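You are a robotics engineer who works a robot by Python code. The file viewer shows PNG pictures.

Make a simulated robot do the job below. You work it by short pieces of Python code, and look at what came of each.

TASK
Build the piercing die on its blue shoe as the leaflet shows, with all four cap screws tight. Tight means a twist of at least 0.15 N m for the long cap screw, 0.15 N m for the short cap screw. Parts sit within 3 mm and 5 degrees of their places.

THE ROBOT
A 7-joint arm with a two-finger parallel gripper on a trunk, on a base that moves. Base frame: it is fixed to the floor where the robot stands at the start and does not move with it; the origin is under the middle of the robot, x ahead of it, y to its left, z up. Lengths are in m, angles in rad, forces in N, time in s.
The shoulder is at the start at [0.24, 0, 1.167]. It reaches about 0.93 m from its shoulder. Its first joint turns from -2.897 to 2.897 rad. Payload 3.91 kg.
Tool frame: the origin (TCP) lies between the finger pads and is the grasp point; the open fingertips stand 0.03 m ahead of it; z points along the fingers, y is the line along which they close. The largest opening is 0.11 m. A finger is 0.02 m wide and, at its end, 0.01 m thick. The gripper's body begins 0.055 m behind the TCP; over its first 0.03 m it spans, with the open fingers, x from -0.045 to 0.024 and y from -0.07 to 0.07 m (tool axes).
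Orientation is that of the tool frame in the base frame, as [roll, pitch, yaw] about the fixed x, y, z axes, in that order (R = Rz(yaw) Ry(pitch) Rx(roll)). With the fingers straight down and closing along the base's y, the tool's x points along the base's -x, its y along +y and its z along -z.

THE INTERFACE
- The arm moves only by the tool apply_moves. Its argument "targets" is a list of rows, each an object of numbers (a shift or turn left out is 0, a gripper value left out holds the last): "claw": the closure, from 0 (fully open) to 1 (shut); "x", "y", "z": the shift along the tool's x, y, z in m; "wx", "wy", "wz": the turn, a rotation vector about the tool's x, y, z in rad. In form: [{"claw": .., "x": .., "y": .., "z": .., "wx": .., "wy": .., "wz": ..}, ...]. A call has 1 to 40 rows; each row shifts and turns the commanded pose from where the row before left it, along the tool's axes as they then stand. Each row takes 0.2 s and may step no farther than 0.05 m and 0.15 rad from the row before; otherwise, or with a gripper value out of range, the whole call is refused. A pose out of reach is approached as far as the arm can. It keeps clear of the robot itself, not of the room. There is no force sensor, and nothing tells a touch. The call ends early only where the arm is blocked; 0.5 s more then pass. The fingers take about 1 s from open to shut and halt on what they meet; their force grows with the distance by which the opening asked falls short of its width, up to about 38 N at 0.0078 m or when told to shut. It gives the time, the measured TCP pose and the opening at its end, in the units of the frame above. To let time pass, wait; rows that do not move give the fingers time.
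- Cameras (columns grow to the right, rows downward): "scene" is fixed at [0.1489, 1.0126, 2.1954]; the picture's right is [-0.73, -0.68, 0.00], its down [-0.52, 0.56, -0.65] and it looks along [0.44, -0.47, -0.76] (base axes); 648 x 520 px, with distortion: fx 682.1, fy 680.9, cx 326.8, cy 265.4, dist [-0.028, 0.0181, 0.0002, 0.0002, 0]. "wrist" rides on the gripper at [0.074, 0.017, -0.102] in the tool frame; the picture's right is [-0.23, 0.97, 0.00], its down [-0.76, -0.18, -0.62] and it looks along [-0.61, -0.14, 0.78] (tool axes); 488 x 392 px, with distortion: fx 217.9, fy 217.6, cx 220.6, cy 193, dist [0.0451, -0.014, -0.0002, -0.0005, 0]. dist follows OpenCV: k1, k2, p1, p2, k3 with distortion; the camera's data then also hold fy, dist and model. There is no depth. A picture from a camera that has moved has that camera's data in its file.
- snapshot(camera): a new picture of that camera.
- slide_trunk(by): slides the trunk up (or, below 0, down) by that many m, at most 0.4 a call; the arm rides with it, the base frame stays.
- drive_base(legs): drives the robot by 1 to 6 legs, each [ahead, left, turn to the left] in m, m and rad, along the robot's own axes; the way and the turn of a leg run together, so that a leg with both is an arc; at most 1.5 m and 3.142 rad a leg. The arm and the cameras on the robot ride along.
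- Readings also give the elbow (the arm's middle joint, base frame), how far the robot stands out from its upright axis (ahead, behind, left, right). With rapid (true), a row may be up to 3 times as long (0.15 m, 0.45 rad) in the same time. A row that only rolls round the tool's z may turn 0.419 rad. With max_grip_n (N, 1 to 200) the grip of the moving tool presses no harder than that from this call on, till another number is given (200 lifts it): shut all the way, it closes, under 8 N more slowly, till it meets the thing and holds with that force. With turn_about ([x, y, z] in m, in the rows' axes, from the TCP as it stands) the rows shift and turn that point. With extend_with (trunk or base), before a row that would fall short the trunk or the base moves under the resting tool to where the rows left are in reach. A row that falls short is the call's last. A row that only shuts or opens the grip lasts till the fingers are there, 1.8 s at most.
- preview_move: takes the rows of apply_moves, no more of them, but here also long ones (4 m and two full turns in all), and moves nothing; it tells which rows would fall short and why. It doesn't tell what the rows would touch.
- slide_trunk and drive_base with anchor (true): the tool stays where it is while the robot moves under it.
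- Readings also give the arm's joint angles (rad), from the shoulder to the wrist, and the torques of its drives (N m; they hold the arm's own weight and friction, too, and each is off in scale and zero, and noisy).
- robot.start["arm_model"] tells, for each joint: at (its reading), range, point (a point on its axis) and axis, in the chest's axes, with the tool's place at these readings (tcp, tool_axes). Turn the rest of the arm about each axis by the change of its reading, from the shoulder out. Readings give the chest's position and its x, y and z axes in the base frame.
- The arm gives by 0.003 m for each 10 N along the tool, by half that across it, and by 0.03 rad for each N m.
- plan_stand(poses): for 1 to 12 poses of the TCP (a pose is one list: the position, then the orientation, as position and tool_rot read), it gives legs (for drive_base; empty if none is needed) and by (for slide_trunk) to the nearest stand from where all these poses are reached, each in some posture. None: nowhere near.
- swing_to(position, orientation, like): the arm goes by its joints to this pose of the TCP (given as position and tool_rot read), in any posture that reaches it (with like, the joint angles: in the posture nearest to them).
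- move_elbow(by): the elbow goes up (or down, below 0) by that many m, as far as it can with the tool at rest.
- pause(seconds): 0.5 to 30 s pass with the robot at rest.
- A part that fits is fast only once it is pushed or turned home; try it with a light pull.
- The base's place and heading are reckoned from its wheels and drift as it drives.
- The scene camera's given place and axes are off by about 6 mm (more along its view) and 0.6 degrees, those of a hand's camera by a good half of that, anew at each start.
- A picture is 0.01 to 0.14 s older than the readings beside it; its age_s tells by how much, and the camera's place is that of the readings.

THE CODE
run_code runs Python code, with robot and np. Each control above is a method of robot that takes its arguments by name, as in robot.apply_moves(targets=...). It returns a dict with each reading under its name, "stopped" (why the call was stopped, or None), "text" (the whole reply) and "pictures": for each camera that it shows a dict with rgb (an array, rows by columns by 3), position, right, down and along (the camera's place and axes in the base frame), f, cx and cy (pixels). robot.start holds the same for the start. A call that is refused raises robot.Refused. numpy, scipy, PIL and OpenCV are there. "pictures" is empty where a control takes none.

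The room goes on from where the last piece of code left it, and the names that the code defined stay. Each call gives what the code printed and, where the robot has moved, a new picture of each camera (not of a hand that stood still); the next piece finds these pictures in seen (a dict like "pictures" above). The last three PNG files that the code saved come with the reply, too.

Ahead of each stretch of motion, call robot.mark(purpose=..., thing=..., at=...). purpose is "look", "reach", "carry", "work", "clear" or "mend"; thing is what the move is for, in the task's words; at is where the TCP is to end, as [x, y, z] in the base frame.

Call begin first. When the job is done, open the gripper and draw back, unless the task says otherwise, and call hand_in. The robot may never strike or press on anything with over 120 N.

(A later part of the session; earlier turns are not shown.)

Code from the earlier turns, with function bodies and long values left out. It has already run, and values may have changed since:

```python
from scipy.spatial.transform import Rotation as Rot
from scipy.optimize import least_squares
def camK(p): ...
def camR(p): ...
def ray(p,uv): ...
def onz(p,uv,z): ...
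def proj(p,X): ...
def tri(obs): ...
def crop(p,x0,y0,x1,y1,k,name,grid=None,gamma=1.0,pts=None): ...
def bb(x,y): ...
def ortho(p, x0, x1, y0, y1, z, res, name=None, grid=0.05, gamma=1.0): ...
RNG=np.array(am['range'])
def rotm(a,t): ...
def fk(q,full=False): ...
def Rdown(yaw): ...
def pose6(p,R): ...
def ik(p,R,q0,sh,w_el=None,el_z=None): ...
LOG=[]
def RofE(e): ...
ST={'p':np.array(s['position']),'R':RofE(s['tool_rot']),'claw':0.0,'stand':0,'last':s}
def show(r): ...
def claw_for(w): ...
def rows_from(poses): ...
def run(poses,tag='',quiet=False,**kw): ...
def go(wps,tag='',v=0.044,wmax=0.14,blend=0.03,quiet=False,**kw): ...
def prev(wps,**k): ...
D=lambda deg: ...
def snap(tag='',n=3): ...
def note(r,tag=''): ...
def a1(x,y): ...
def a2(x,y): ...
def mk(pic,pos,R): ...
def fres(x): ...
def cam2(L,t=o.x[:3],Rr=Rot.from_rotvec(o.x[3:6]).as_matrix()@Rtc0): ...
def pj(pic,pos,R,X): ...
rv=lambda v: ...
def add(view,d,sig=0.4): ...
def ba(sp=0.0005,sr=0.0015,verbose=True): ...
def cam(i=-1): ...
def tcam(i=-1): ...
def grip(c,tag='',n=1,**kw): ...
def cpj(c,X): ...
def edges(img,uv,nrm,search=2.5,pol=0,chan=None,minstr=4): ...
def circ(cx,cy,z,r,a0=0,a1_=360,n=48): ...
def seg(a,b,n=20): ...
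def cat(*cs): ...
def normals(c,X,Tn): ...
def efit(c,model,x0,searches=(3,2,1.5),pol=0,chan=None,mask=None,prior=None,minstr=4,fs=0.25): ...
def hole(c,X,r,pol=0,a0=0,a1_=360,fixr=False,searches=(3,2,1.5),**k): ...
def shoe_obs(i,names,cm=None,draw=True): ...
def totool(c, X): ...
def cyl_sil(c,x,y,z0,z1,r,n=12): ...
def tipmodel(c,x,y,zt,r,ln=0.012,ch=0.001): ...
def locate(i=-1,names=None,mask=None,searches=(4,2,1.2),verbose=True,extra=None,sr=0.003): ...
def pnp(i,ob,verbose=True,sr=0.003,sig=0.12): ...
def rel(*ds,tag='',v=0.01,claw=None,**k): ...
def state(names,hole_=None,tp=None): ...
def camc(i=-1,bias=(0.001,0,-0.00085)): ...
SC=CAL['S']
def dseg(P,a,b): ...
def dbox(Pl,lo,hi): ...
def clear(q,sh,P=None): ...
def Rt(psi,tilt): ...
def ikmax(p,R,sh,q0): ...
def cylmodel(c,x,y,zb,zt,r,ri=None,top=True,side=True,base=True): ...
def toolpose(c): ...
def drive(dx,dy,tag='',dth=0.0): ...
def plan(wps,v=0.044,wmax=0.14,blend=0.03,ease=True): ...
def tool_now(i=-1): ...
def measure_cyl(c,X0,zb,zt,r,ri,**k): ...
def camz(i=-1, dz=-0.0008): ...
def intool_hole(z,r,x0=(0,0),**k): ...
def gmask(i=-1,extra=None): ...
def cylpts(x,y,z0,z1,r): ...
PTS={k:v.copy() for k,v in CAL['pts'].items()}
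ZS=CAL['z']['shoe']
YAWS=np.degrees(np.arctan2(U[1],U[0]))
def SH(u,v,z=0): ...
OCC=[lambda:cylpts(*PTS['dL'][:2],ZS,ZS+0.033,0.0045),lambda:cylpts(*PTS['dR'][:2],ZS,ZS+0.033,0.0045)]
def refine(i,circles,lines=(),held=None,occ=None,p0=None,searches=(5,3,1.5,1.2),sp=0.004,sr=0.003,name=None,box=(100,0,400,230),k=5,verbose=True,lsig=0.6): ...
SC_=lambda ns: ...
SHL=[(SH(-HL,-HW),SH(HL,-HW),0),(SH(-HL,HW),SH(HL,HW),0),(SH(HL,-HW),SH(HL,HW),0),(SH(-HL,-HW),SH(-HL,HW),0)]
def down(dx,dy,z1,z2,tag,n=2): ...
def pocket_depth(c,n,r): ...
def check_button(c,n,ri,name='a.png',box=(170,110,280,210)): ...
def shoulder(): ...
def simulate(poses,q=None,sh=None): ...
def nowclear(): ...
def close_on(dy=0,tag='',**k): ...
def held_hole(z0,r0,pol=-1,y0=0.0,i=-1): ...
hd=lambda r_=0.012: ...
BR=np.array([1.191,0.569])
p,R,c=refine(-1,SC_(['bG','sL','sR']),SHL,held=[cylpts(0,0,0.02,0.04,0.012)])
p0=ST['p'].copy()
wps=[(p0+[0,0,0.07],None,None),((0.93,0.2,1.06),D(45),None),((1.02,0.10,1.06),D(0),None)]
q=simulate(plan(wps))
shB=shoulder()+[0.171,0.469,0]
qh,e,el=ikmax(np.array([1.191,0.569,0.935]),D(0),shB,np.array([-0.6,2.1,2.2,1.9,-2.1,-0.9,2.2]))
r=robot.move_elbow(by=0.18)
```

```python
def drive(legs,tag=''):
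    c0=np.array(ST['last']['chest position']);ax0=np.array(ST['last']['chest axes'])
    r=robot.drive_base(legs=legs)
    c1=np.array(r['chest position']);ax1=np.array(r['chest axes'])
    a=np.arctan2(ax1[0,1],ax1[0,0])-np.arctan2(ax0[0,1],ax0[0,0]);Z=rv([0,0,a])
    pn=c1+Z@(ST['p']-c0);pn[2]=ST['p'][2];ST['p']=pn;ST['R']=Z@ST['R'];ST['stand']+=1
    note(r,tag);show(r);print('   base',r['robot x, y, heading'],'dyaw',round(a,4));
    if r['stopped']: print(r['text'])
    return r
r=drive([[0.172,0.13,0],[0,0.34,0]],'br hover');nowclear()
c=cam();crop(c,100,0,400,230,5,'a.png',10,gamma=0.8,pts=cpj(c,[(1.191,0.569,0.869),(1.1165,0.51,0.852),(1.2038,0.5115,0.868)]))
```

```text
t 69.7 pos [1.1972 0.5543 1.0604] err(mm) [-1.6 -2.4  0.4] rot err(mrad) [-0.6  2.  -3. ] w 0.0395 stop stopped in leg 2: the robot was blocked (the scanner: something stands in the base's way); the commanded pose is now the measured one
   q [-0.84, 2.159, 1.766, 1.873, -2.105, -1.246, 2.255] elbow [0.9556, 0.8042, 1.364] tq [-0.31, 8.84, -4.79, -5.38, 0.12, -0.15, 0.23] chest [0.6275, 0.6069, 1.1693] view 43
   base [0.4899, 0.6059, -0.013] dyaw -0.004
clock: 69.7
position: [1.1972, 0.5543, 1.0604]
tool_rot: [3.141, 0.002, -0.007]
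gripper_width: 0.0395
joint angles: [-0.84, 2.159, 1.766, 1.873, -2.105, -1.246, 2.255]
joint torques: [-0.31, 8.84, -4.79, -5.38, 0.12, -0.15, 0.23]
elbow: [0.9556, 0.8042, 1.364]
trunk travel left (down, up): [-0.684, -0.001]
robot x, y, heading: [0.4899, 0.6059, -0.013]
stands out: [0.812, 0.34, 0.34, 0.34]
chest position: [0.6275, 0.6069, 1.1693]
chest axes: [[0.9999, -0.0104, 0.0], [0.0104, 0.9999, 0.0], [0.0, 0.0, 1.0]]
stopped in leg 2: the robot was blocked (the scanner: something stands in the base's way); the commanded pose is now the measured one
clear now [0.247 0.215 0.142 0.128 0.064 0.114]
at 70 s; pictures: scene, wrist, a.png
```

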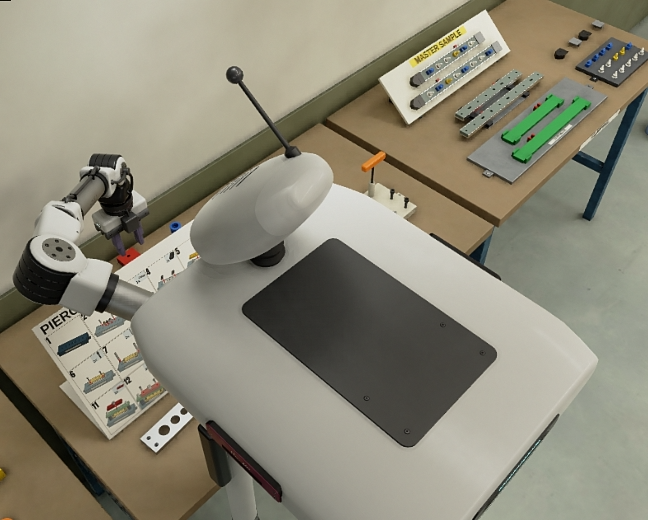

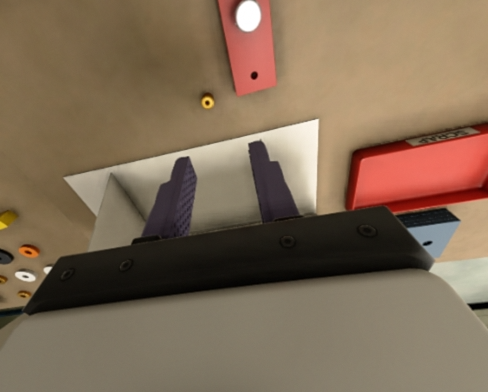

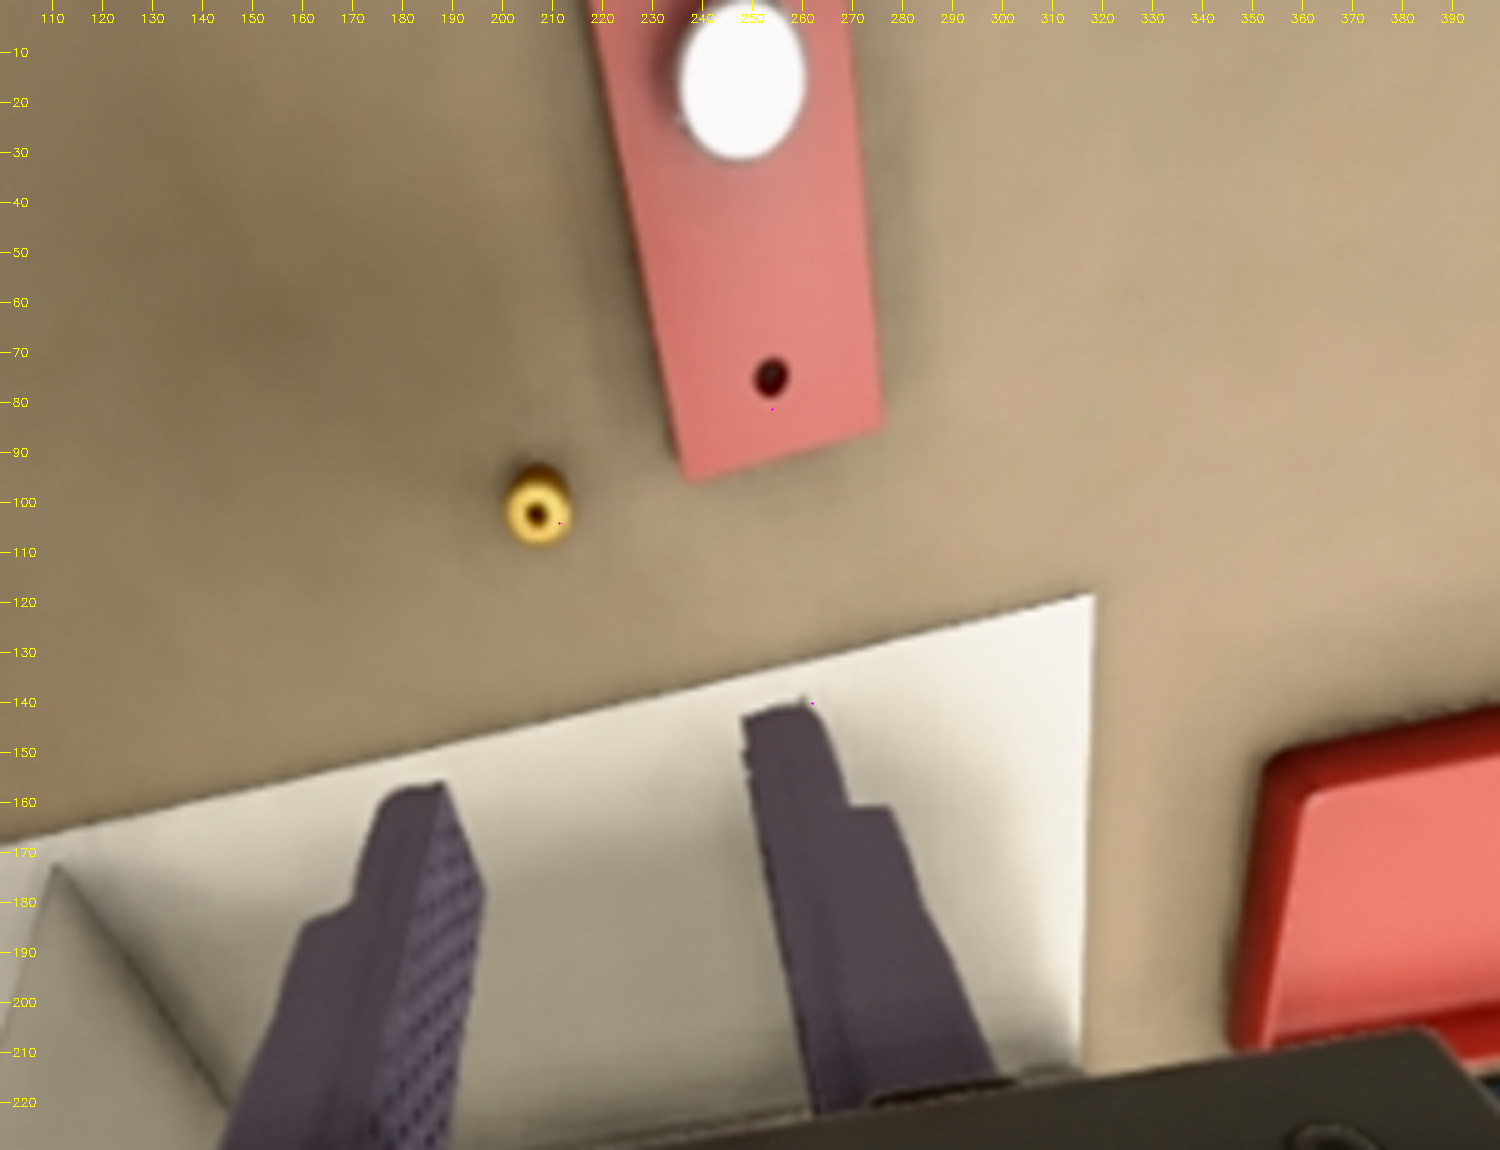

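```python
ST['p']=np.array(r['position']);ST['R']=RofE(r['tool_rot'])
c=cam();X=onz(c,(206.9,102.4),0.8687);print(X,'red edge',onz(c,[(236,96.5),(276.3,85.2),(217.5,2)],0.869))
wps=[((X[0],X[1],0.95),D(0),claw_for(0.030))]
simulate(plan(wps))
r=go(wps,'br 2',v=0.03);nowclear()
r=robot.move_elbow(by=0.08);note(r,'elbow');show(r);nowclear()
c=camz();X2,rr,inf=hole(c,X,0.0028,pol=1,searches=(4,2,1));print(X2,rr,inf['n'])
crop(c,150,60,330,200,7,'a.png',10,gamma=0.8,pts=inf['E'])
```

```text
[1.1942 0.5741 0.8687] red edge [[1.1923 0.536  0.869 ]
 [1.193  0.4854 0.869 ]
 [1.2836 0.5368 0.869 ]]
sim q [-0.8   2.03  1.96  1.93 -1.91 -1.08  2.19] elbow [0.981 0.818 1.316] min clear [0.205 0.161 0.056 0.053 0.06  0.105] err 0.0
t 71.7 pos [1.1946 0.5745 0.9516] err(mm) [0.4 0.4 1.6] rot err(mrad) [0.6 3.  1. ] w 0.0296 stop None
   q [-0.878, 1.808, 1.777, 1.925, -1.731, -1.3, 2.129] elbow [0.9807, 0.8525, 1.2454] tq [-0.47, 10.28, -5.29, -2.17, 0.03, -0.2, 0.25] chest [0.627, 0.607, 1.1705] view 44
clear now [0.152 0.106 0.041 0.055 0.06  0.108]
t 72.6 pos [1.1955 0.573  0.9513] err(mm) [ 1.3 -1.1  1.3] rot err(mrad) [2.6 1.  1. ] w 0.0296 stop None
   q [-0.799, 2.042, 1.972, 1.922, -1.927, -1.068, 2.197] elbow [0.9837, 0.8131, 1.321] tq [-1.0, 9.37, -4.41, -3.73, 0.04, -0.07, 0.23] chest [0.6269, 0.6056, 1.1672] view 45
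clear now [0.209 0.165 0.057 0.055 0.061 0.109]
[1.1947 0.5739 0.8687] 0.0029405512207642545 48
at 73 s; pictures: scene, wrist, a.png
```

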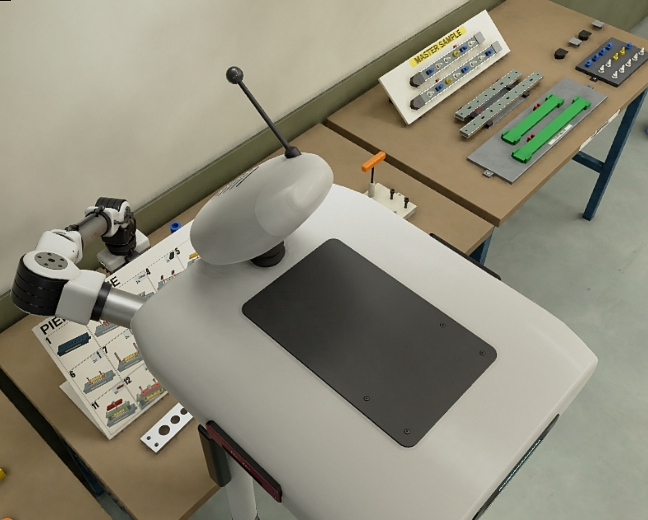

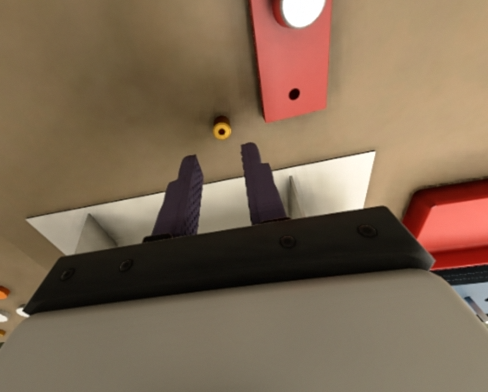

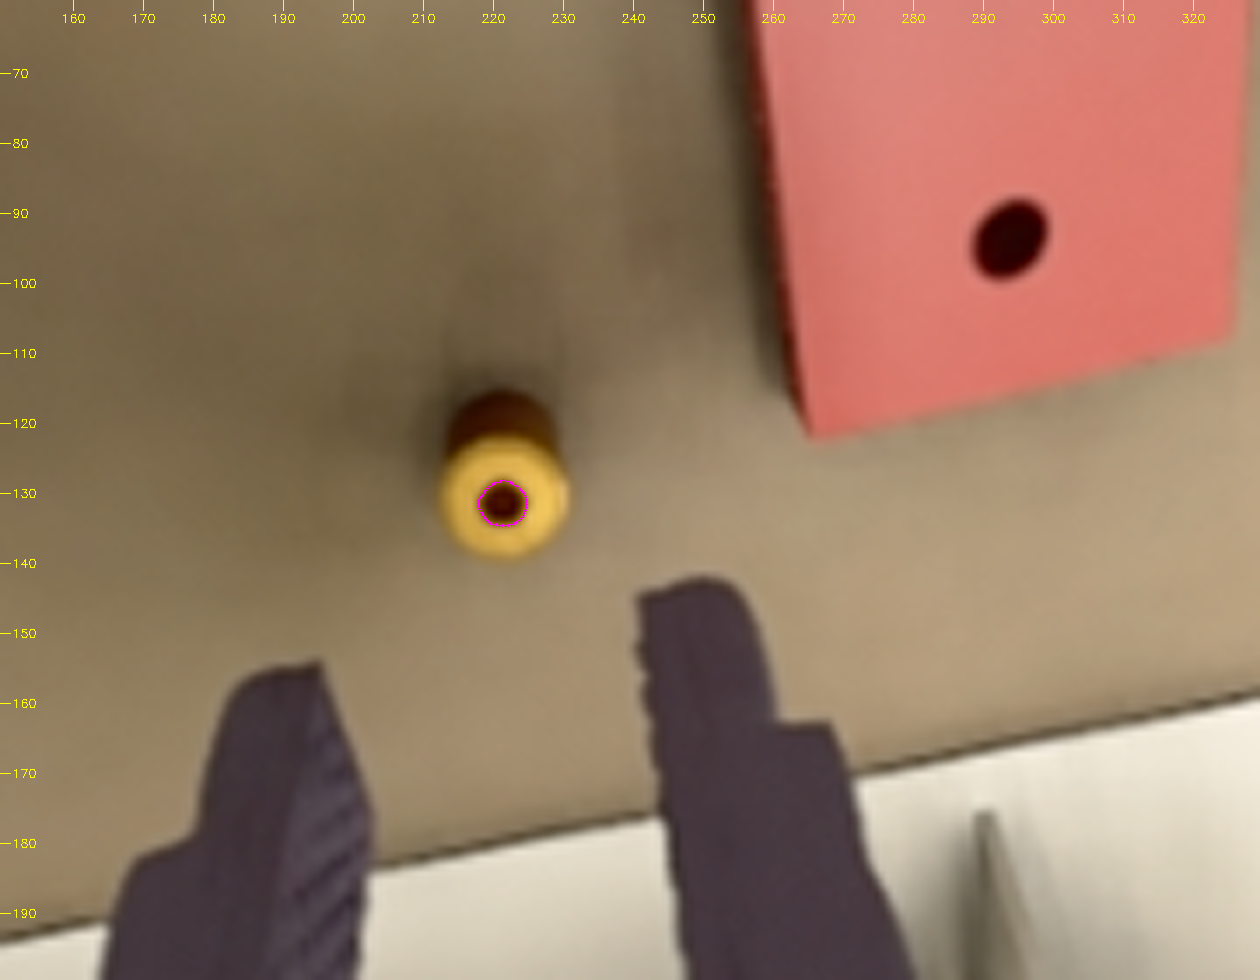

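```python
def ik_el(p,R,sh,q0,ez):
    ch=np.array([sh[0]-0.1,sh[1],sh[2]])
    def f(q):
        T,pts,_=fk(q,True);return np.r_[(T[:3,3]+ch-p)*10,Rot.from_matrix(T[:3,:3]@R.T).as_rotvec(),(pts[3][2]+ch[2]-ez)*1]
    o=least_squares(f,np.clip(q0,RNG[:,0]+1e-3,RNG[:,1]-1e-3),bounds=(RNG[:,0],RNG[:,1]));return o.x
qn=np.array(r['joint angles']);sh=shoulder()
for tilt in (0,-8):
  for ez in (1.34,1.30,1.27,1.24,1.21):
    R=Rt(0,tilt);qq=ik_el(np.array([1.1947,0.5739,0.860])-R[:,2]*0.031,R,sh,qn,ez);print(tilt,ez,qq.round(2),clear(qq,sh).round(3))
qh=ik_el(np.array([1.1947,0.5739,0.891]),D(0),sh,qn,1.34)
for t in np.linspace(0,1,6):
    qq=qn+(qh-qn)*t;T=fk(qq);print(T[:3,3]+sh-[0.1,0,0],T[:3,2],clear(qq,sh).round(3))
sc=robot.snapshot(camera='scene')['pictures']['scene'];crop(sc,0,180,200,340,7,'a.png',10)
```

```text
0 1.34 [-0.6   2.14  2.3   1.91 -2.04 -0.78  2.25] [0.215 0.174 0.031 0.046 0.051 0.1  ]
0 1.3 [-0.71  2.    2.13  1.91 -1.87 -0.94  2.17] [0.185 0.138 0.023 0.046 0.051 0.1  ]
0 1.27 [-0.77  1.9   2.03  1.91 -1.77 -1.05  2.13] [0.159 0.113 0.015 0.046 0.051 0.1  ]
0 1.24 [-0.81  1.81  1.94  1.91 -1.69 -1.15  2.12] [0.137 0.09  0.006 0.046 0.051 0.1  ]
0 1.21 [-0.84  1.72  1.87  1.91 -1.62 -1.24  2.11] [ 0.118  0.07  -0.005  0.046  0.051  0.1  ]
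-8 1.34 [-0.5   2.14  2.4   1.78 -2.31 -0.87  2.47] [0.209 0.169 0.052 0.079 0.064 0.116]
-8 1.3 [-0.64  2.    2.19  1.78 -2.08 -1.02  2.33] [0.179 0.133 0.041 0.079 0.064 0.116]
-8 1.27 [-0.7   1.91  2.07  1.78 -1.96 -1.12  2.28] [0.152 0.107 0.032 0.079 0.064 0.116]
-8 1.24 [-0.75  1.81  1.97  1.78 -1.86 -1.22  2.24] [0.127 0.082 0.02  0.079 0.064 0.116]
-8 1.21 [-0.78  1.72  1.89  1.78 -1.77 -1.32  2.21] [0.106 0.061 0.006 0.079 0.064 0.116]
[1.1963 0.5783 0.9504] [ 0.0005  0.0017 -1.    ] [0.209 0.165 0.057 0.055 0.061 0.109]
[1.1947 0.5746 0.9362] [-0.0071 -0.001  -1.    ] [0.21  0.166 0.05  0.05  0.06  0.11 ]
[1.1937 0.5723 0.9231] [-0.0112 -0.0024 -0.9999] [0.21  0.167 0.044 0.047 0.057 0.107]
[1.1932 0.5715 0.9111] [-0.0115 -0.0026 -0.9999] [0.212 0.169 0.039 0.046 0.054 0.104]
[1.1935 0.5721 0.9004] [-0.0078 -0.0018 -1.    ] [0.213 0.171 0.034 0.045 0.051 0.102]
[1.1947 0.5739 0.891 ] [ 0.  0. -1.] [0.215 0.174 0.031 0.046 0.051 0.1  ]
at 73 s; pictures: a.png
```

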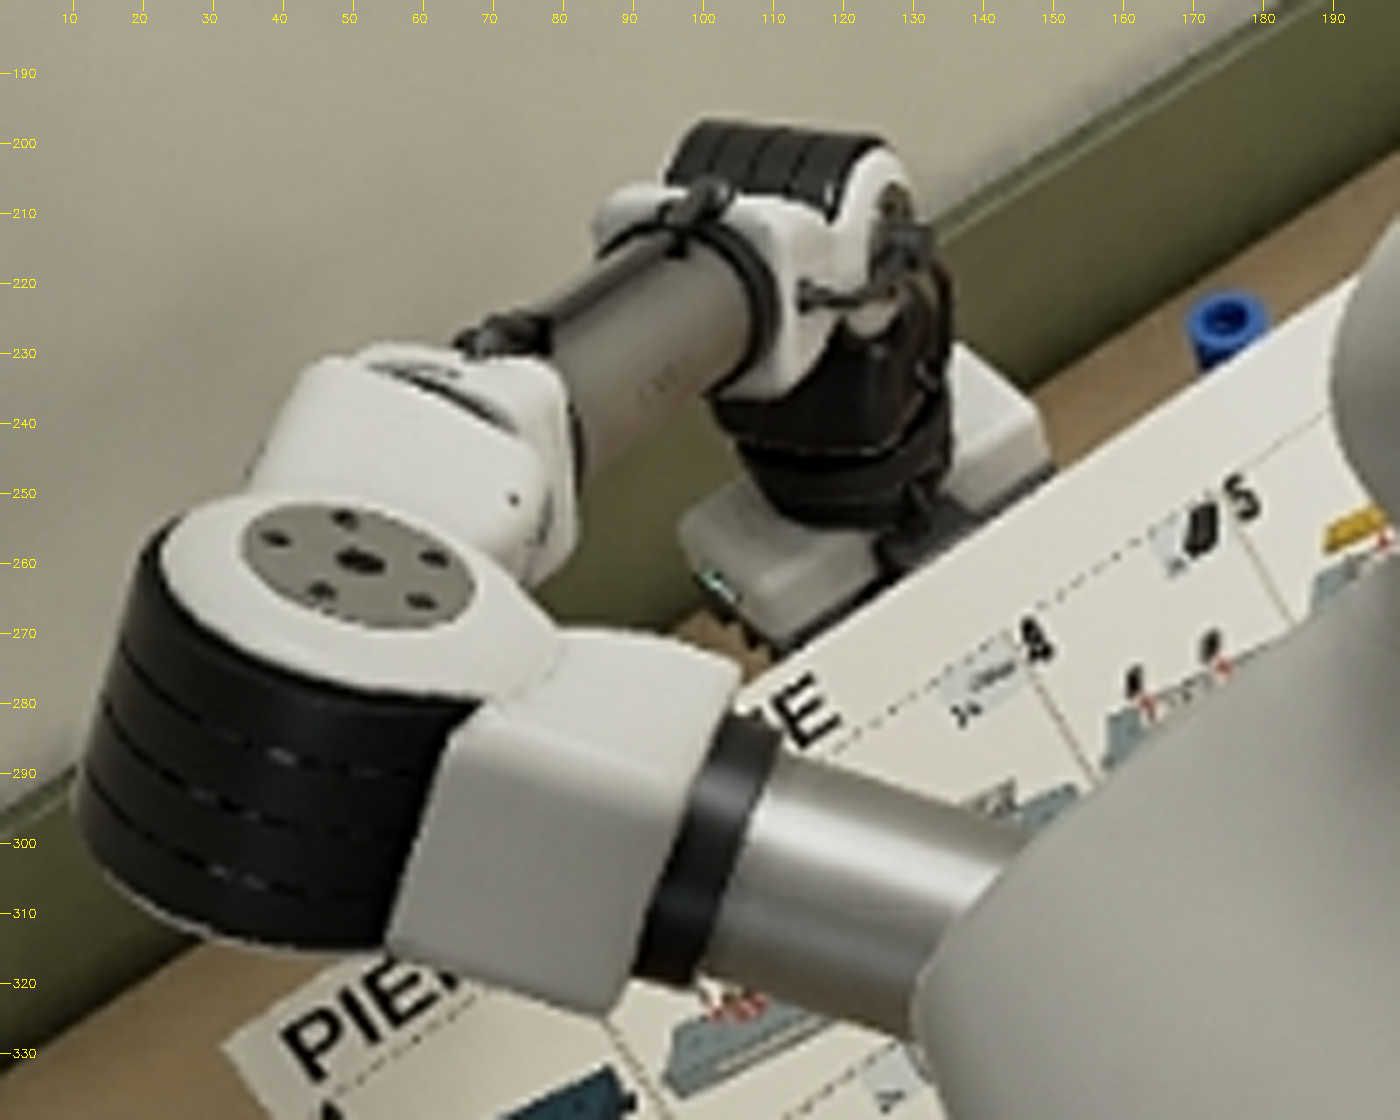

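```python
pg=np.array([X2[0],X2[1],0.890]);p0=ST['p'].copy()
r=run([(np.array([pg[0],pg[1],0.928]),D(0),None),(np.array([pg[0],pg[1],0.903]),D(0),None),(pg,D(0),None)],'br pre');nowclear()
x1,inf=intool_hole(0.022,0.003,pol=-1)
crop(tcam(),170,125,290,205,10,'a.png',5,gamma=0.8,pts=inf['E'])
```

```text
t 73.7 pos [1.1954 0.5752 0.8926] err(mm) [0.7 1.3 2.6] rot err(mrad) [0.6 3.  1. ] w 0.0296 stop None
   q [-0.798, 1.868, 1.988, 1.906, -1.742, -1.091, 2.128] elbow [0.9972, 0.8302, 1.2591] tq [-0.98, 10.5, -5.14, -1.96, 0.05, -0.19, 0.25] chest [0.6275, 0.6067, 1.1673] view 46
clear now [0.152 0.106 0.013 0.047 0.052 0.102]
in tool [0.0006 0.0006 0.0031] rms 0.10 48
at 74 s; pictures: scene, wrist, a.png
```

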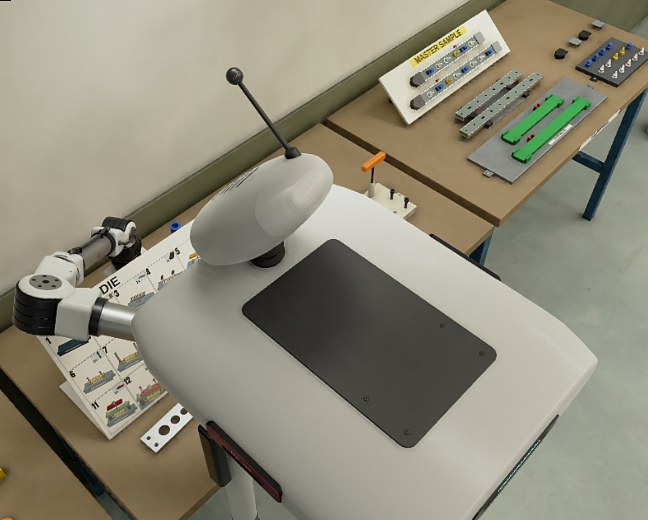

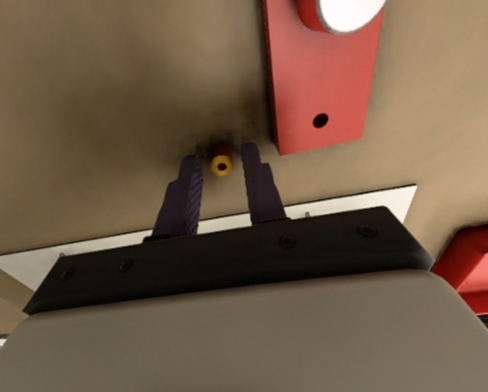

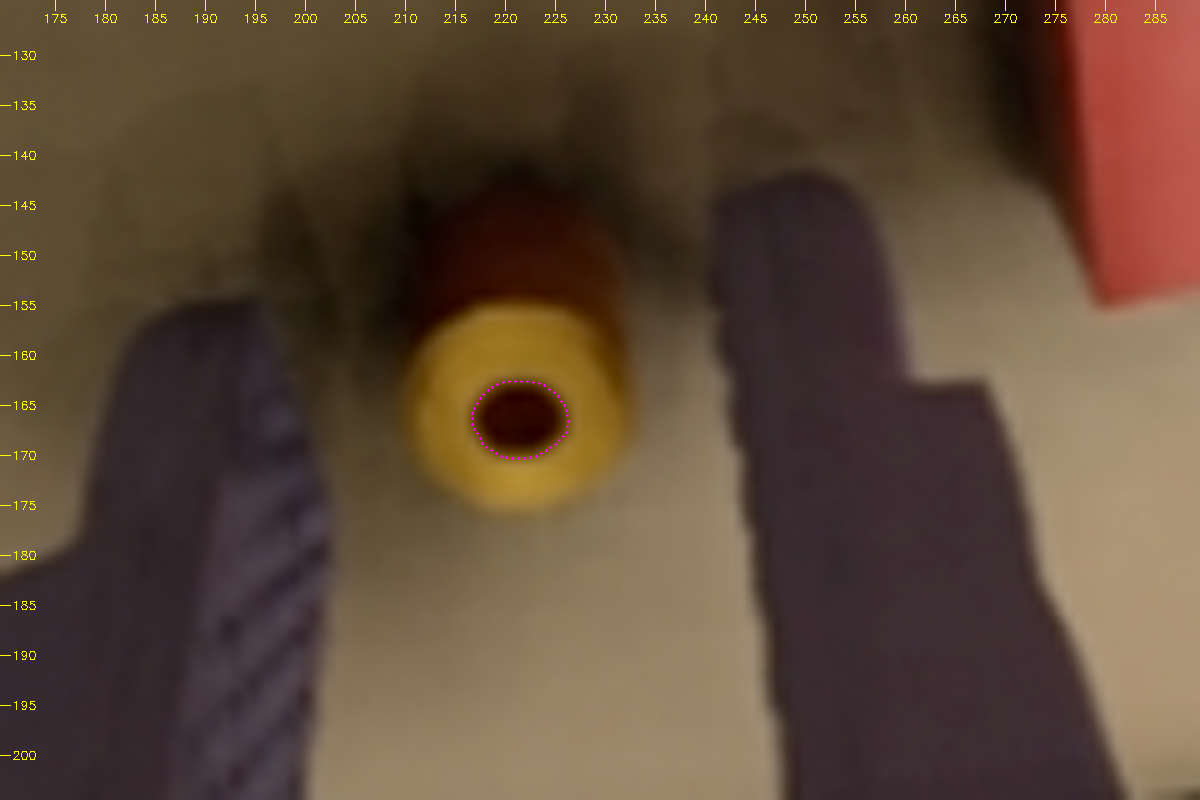

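```python
r=grip(1.0,'br grip');nowclear()
assert 0.012<r['gripper_width']<0.017
robot.mark(purpose='carry',thing='brass die button',at=[0.840,0.357,0.92])
r=go([(ST['p']+[0.003,0,0.17],None,None)],'br lift');nowclear()
x1,P,inf=held_hole(0.022,0.0031)
for n,uv,z in [('white',(173.5,422),0.861),('yellow',(242.5,415.5),0.857),('g1',(319,188),0.855),('g2',(436.3,247.5),0.855)]: print(n,onz(SC,uv,z))
print(shoulder())
```

```text
t 74.7 pos [1.1952 0.5752 0.8928] err(mm) [0.5 1.3 2.8] rot err(mrad) [0.6 3.  1. ] w 0.0146 stop None
   q [-0.798, 1.868, 1.988, 1.906, -1.742, -1.091, 2.128] elbow [0.9972, 0.8302, 1.2591] tq [-0.12, 9.92, -4.86, -2.22, 0.08, -0.11, 0.2] chest [0.6275, 0.6066, 1.1672] view 47
clear now [0.152 0.106 0.013 0.047 0.052 0.102]
t 76.4 pos [1.2001 0.5739 1.0622] err(mm) [2.4 0.  2.2] rot err(mrad) [0.6 3.  1. ] w 0.0146 stop None
   q [-0.909, 1.888, 1.55, 1.874, -1.883, -1.497, 2.173] elbow [0.9701, 0.8521, 1.2819] tq [0.02, 9.62, -5.24, -3.09, 0.25, -0.08, 0.2] chest [0.6267, 0.6069, 1.1698] view 48
clear now [0.181 0.142 0.121 0.13  0.063 0.114]
held: at z0 [0.0015 0.0001 0.0031] n 48 rms 0.10  by centring [0.0009 0.     0.023 ] r 0.00313
white [0.8618 0.728  0.861 ]
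yellow [0.7677 0.6137 0.857 ]
g1 [ 1.1487 -0.0234  0.855 ]
g2 [ 0.7647 -0.0723  0.855 ]
[0.7267 0.6059 1.1698]
at 76 s; pictures: scene, wrist
```

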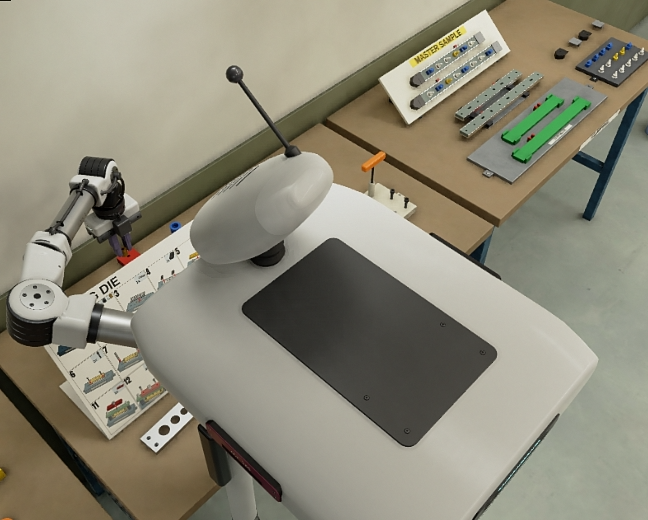

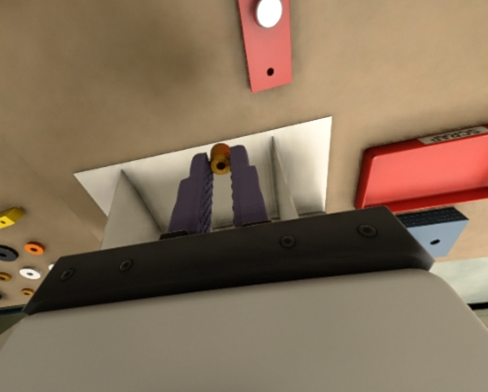

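```python
r=drive([[0.003,-0.32,0],[-0.22,-0.123,0]],'br back');print(shoulder())
assert not r['stopped']
def refine_far(i,circles,lines,name=None,box=(0,0,488,260),k=3,**kw):
    return refine(i,circles,lines,searches=(12,8,5,3,1.5,1.2),sp=0.01,sr=0.006,name=name,box=box,k=k,**kw)
tip=P+[0,0,0.020]
pc=PTS['bG']+[0,0,0.04]-D(90)@tip
wps=[(pc+[0.02,-0.03,0.04],D(80),None),(pc,D(90),None)]
simulate(plan(wps))
r=go(wps,'br hover2')
x1,P,inf=held_hole(0.023,0.0031);tip=P+[0,0,0.020]
p,R,c=refine_far(-1,SC_(['sL','pL']),SHL,held=hd(0.009),name='a.png')
e=(p+R@tip-PTS['bG'])*1e3;print(e)
```

```text
t 81.2 pos [0.9808 0.1253 1.063 ] err(mm) [2.  1.5 3. ] rot err(mrad) [0.6 1.  2.8] w 0.0146 stop None
   q [-0.911, 1.888, 1.548, 1.874, -1.883, -1.497, 2.175] elbow [0.7479, 0.4016, 1.2825] tq [-0.11, 9.94, -5.64, -3.21, 0.26, -0.12, 0.21] chest [0.4077, 0.155, 1.1687] view 49
   base [0.2651, 0.1567, -0.008] dyaw 0.0032
[0.5077 0.1543 1.1687]
sim q [-1.62  1.93  1.75  2.2  -1.77 -1.22  1.05] elbow [0.527 0.495 1.289] min clear [0.365 0.321 0.216 0.196 0.116 0.116] err 0.0
t 84.8 pos [0.8411 0.3577 0.9705] err(mm) [1.3 1.5 3.9] rot err(mrad) [1.  5.6 0.2] w 0.0146 stop None
   q [-1.632, 1.848, 1.7, 2.194, -1.728, -1.312, 1.042] elbow [0.5233, 0.5046, 1.2636] tq [-0.04, 8.44, -4.88, -2.66, 0.23, -0.11, 0.26] chest [0.4075, 0.1549, 1.1682] view 50
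held: at z0 [ 0.0009 -0.      0.0031] n 48 rms 0.09  by centring [0.0009 0.     0.0229] r 0.00308
refine: est-cmd [-2.26  7.97  3.1 ] rot-cmd [1.9 2.5 6.9] sd [0.51 0.42 0.3  4.99 5.69 1.48] inl 141 / 145 dr [-0.07  0.08]
[-2.3751  8.1125 43.2106]
at 85 s; pictures: scene, wrist, a.png
```

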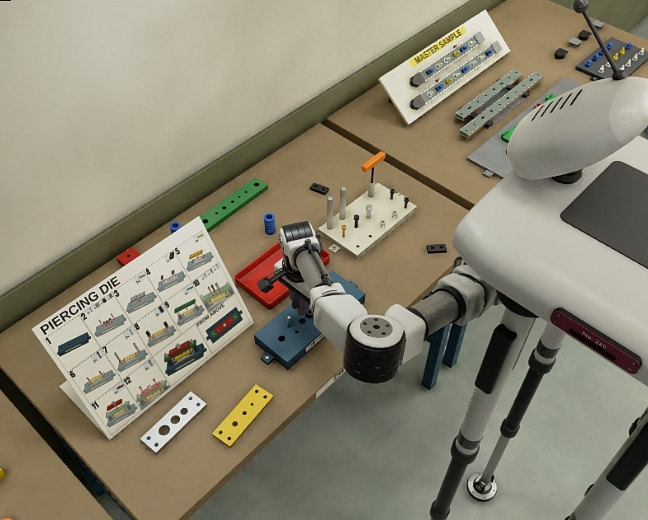

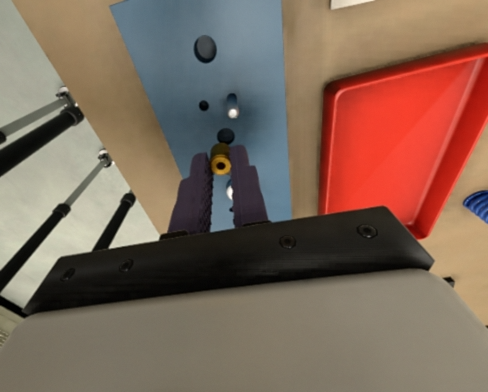

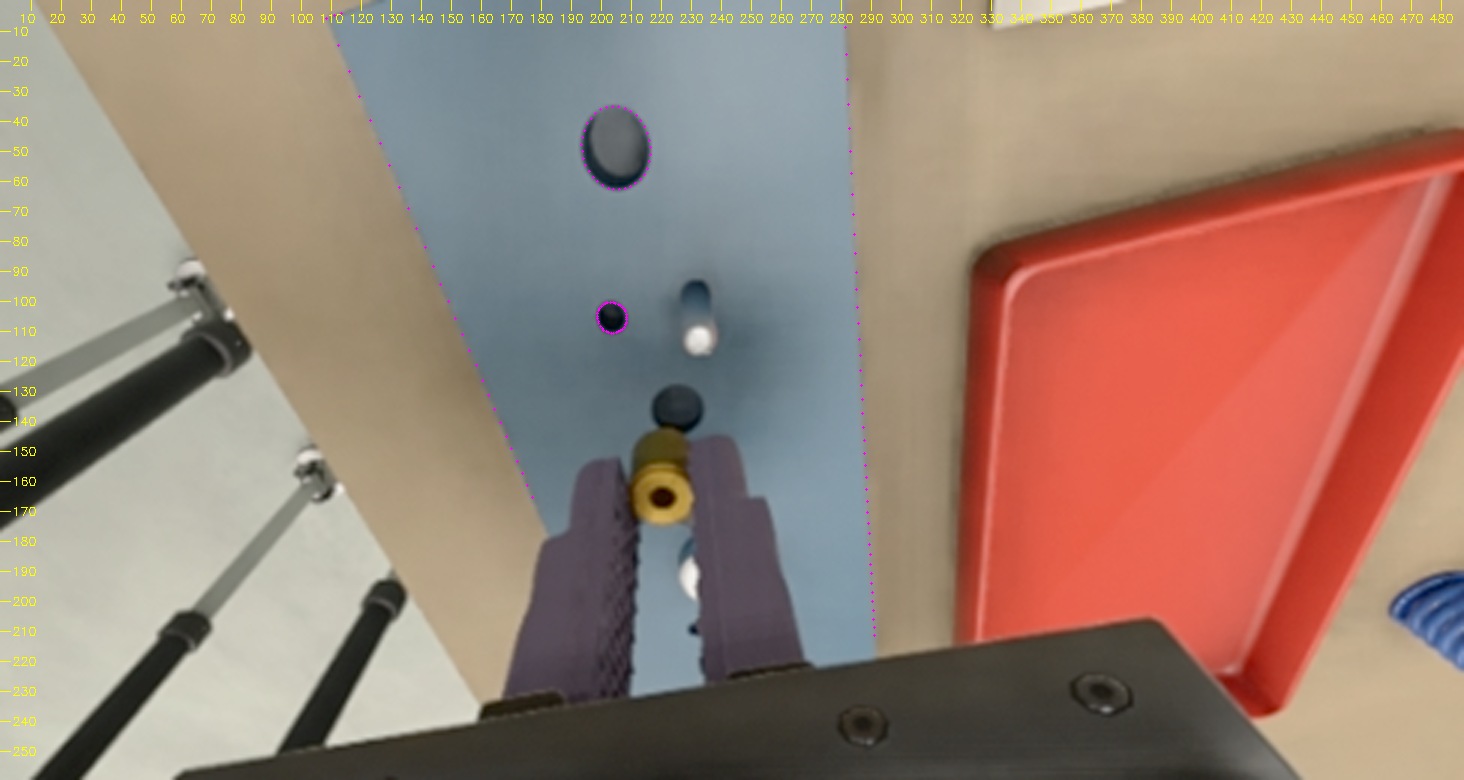

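```python
ST['W']=(np.eye(3),np.zeros(3))
_snap0=snap
def snap(tag='',n=3):
    rs=_snap0(tag,n);L=LOG[-1];Z,d=ST['W'];L['p_raw']=L['p'].copy();L['R_raw']=L['R'].copy();L['p']=Z@L['p']+d;L['R']=Z@L['R'];return rs
def show(r):
    L=LOG[-1];p,R=L['p'],L['R']
    print('t',r['clock'],'pos',p,'err',((p-ST['p'])*1e3).round(1),'rot',(Rot.from_matrix(R@ST['R'].T).as_rotvec()*1e3).round(1),'w',r['gripper_width'],'stop',r['stopped'],'view',len(LOG)-1)
    print('   q',r['joint angles'],'tq',r['joint torques'],'elbow z',r['elbow'][2])
def shoulder():
    r=ST['last'];Z,d=ST['W'];return Z@(np.array(r['chest position'])+np.array(r['chest axes'])[0]*0.1)+d
def rereg(pe,Re):
    L=LOG[-1];pr,Rr=L.get('p_raw',L['p']),L.get('R_raw',L['R'])
    a=Rot.from_matrix(Re@Rr.T).as_rotvec()[2];Z=rv([0,0,a]);d=pe-Z@pr;d[2]=0;ST['W']=(Z,d)
    b=Rot.from_matrix(Re@ST['R'].T).as_rotvec()[2];ST['R']=rv([0,0,b])@ST['R'];ST['p']=pe.copy();print('rereg yaw',round(a,4),round(b,4))
def drive(legs,tag=''):
    Z0,d0=ST['W'];c0=Z0@np.array(ST['last']['chest position'])+d0;ax0=np.array(ST['last']['chest axes'])
    r=robot.drive_base(legs=legs)
    c1=Z0@np.array(r['chest position'])+d0;ax1=np.array(r['chest axes'])
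    a=np.arctan2(ax1[0,1],ax1[0,0])-np.arctan2(ax0[0,1],ax0[0,0]);Z=rv([0,0,a])
    pn=c1+Z@(ST['p']-c0);pn[2]=ST['p'][2];ST['p']=pn;ST['R']=Z@ST['R'];ST['stand']+=1
    note(r,tag);show(r);print('   base',r['robot x, y, heading'],'dyaw',round(a,4),'shoulder',shoulder())
    if r['stopped']: print(r['stopped']);ST['p']=LOG[-1]['p'].copy();ST['R']=LOG[-1]['R'].copy()
    return r
rereg(p,R)
DS=lambda deg:D(deg+YAWS-90)   # yaw relative to the shoe
pc=PTS['bG']+[0,0,0.004]-DS(90)@tip
r=go([(pc+[0,0,0.015],DS(90),None),(pc,None,None)],'br hover3',v=0.02)
p,R,c=refine(-1,SC_(['sL','pL']),SHL,held=hd(0.009),name='a.png')
e=(p+R@tip-PTS['bG'])*1e3;print(e)
```

```text
rereg yaw 0.0067 0.0069
t 86.0 pos [0.8395 0.357  0.9305] err [-0.3  0.8  0. ] rot [ 1.   5.6 -0.7] w 0.0146 stop None view 51
   q [-1.592, 1.791, 1.785, 2.197, -1.63, -1.276, 0.993] tq [-0.07, 8.52, -5.16, -1.3, 0.21, -0.1, 0.2] elbow z 1.2404
refine: est-cmd [0.24 0.32 0.07] rot-cmd [ 1.3  4.3 -0.3] sd [0.17 0.13 0.21 2.8  3.01 1.25] inl 125 / 131 dr [0.02 0.09]
[0.054  0.3745 4.0712]
at 86 s; pictures: scene, wrist, a.png
```

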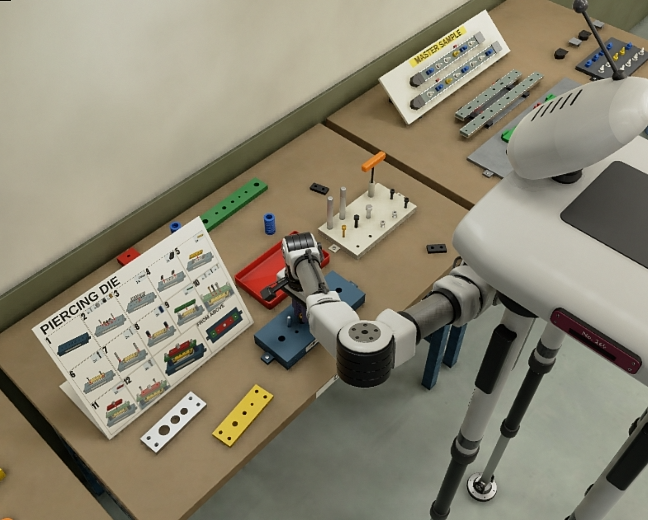

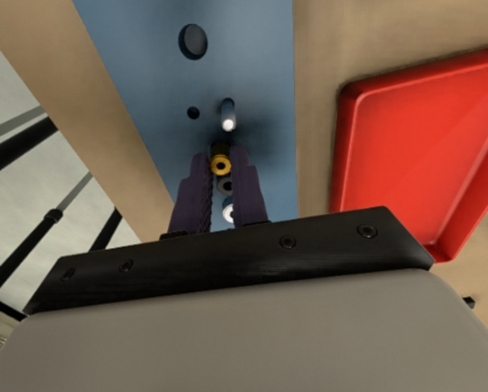

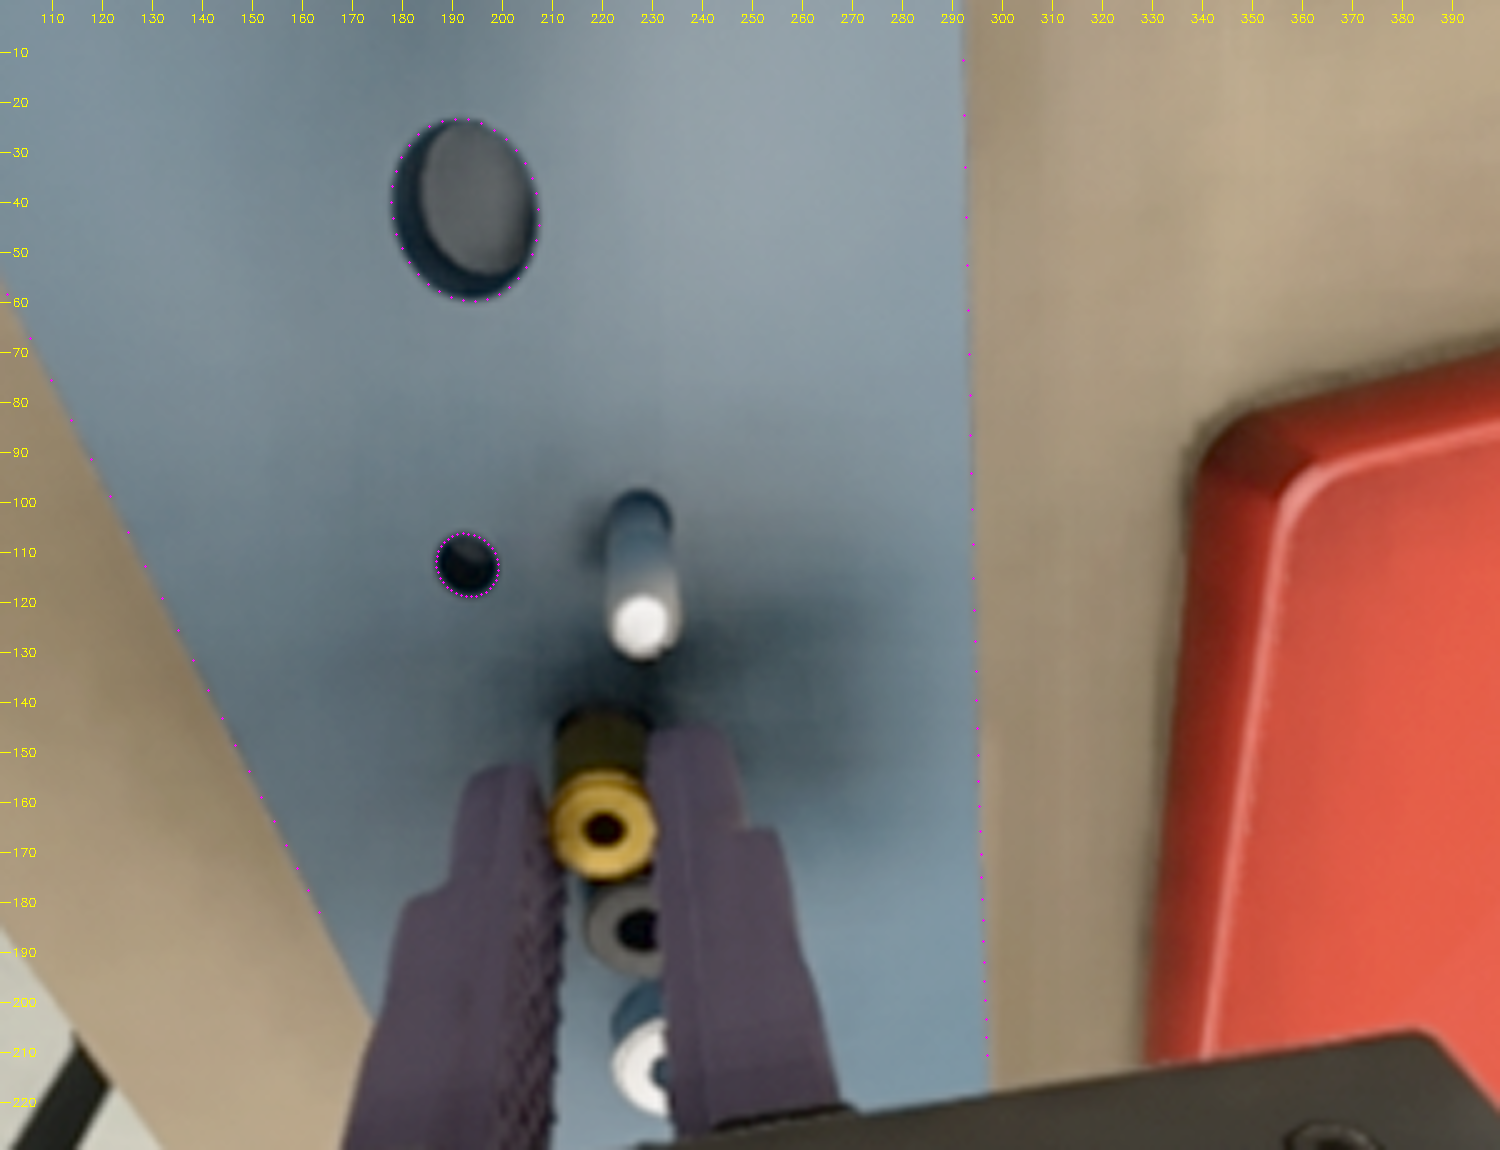

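```python
robot.mark(purpose='work',thing='brass die button',at=[0.840,0.357,0.918])
r=down(0,0,4,13.5,'br in')
p,R,c=refine(-1,SC_(['sL','pL']),SHL,held=hd(0.009))
x1,P,inf=held_hole(0.023,0.0031);tip=P+[0,0,0.020]
e=(p+R@tip-PTS['bG'])*1e3;print(e)
if e[2]<-6.8:
    robot.mark(purpose='clear',thing='brass die button',at=[0.840,0.357,0.98])
    r=grip(claw_for(0.034),'br rel',n=1)
    p,R,c=refine(-1,SC_(['sL','pL']),SHL,held=hd(0.009));check_button(c,'bG',0.003)
```

```text
t 86.9 pos [0.8405 0.3562 0.9189] err [0.7 0.  1.9] rot [ 1.   5.6 -0.7] w 0.0146 stop None view 52
   q [-1.585, 1.785, 1.815, 2.194, -1.609, -1.255, 0.988] tq [-0.15, 7.9, -3.72, -0.92, 0.18, -0.11, 0.17] elbow z 1.2389
refine: est-cmd [0.24 0.61 2.88] rot-cmd [1.3 5.2 0.9] sd [0.13 0.1  0.19 2.77 2.7  1.28] inl 125 / 129 dr [0.02 0.1 ]
held: at z0 [ 0.0009 -0.      0.0031] n 48 rms 0.11  by centring [0.0011 0.     0.0227] r 0.00304
[ 0.0138  0.7928 -6.4085]
at 87 s; pictures: scene, wrist
```

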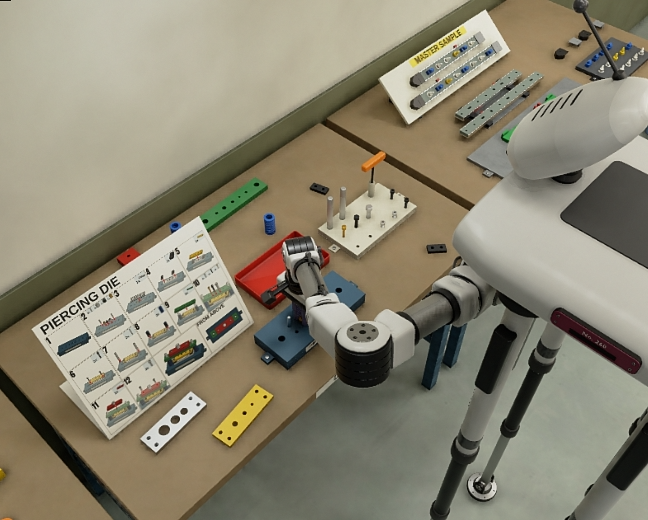

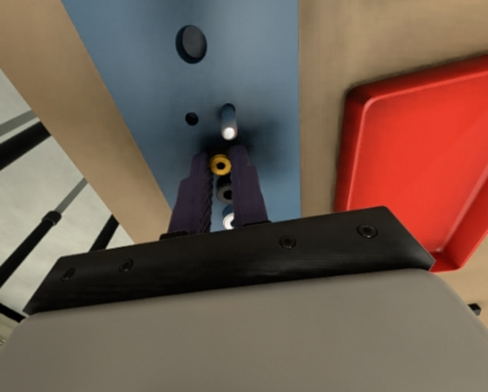

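```python
robot.mark(purpose='clear',thing='brass die button',at=[0.840,0.357,0.98])
r=run([(ST['p']+[0,0,0.002],ST['R'],claw_for(0.034)),(ST['p']+[0,0,0.002],ST['R'],None)],'br rel')
p,R,c=refine(-1,SC_(['sL','pL']),SHL,held=hd(0.009));check_button(c,'bG',0.003)
def aa(x,y): return (20+x/5-0.5,200+y/5-0.5)
Wh=onz(SC,[aa(642,1189),aa(682,1223),aa(852,991),aa(891,1022),aa(721,1149),aa(777,1098),aa(820,1056)],0.861);print(Wh)
Yh=onz(SC,[aa(1003,1161),aa(1046,1192),aa(1183,957),aa(1226,984),aa(1075,1118),aa(1123,1065),aa(1160,1021)],0.857);print(Yh)
for Hh in (Wh,Yh):
    d=Hh[:2].mean(0)-Hh[2:4].mean(0);print(Hh[:4].mean(0),np.degrees(np.arctan2(d[1],d[0])),np.linalg.norm(d))
```

```text
t 87.7 pos [0.8404 0.3562 0.9186] err [ 0.6  0.  -0.4] rot [ 1.   5.6 -0.7] w 0.0336 stop None view 53
   q [-1.585, 1.785, 1.815, 2.196, -1.607, -1.255, 0.988] tq [-0.33, 8.77, -4.97, -1.34, 0.15, -0.19, 0.27] elbow z 1.2358
refine: est-cmd [ 0.06  0.62 -0.06] rot-cmd [1.2 4.7 1.5] sd [0.13 0.1  0.19 2.8  2.81 1.36] inl 115 / 120 dr [0.03 0.09]
bG dx, height, r [-0.1  11.68  3.09] 48
[[0.8727 0.7881 0.861 ]
 [0.848  0.7859 0.861 ]
 [0.8825 0.6658 0.861 ]
 [0.8581 0.6638 0.861 ]
 [0.8633 0.7533 0.861 ]
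 [0.8651 0.7216 0.861 ]
 [0.8675 0.6959 0.861 ]]
[[0.7737 0.6727 0.857 ]
 [0.7496 0.6695 0.857 ]
 [0.7912 0.5518 0.857 ]
 [0.7673 0.5479 0.857 ]
 [0.7666 0.6379 0.857 ]
 [0.7706 0.6064 0.857 ]
 [0.7749 0.5806 0.857 ]]
[0.8653 0.7259 0.861 ] 94.63728660273169 0.12257330483630655
[0.7704 0.6105 0.857 ] 98.25653098995954 0.12251628660066402
at 88 s; pictures: scene, wrist, a.png
```

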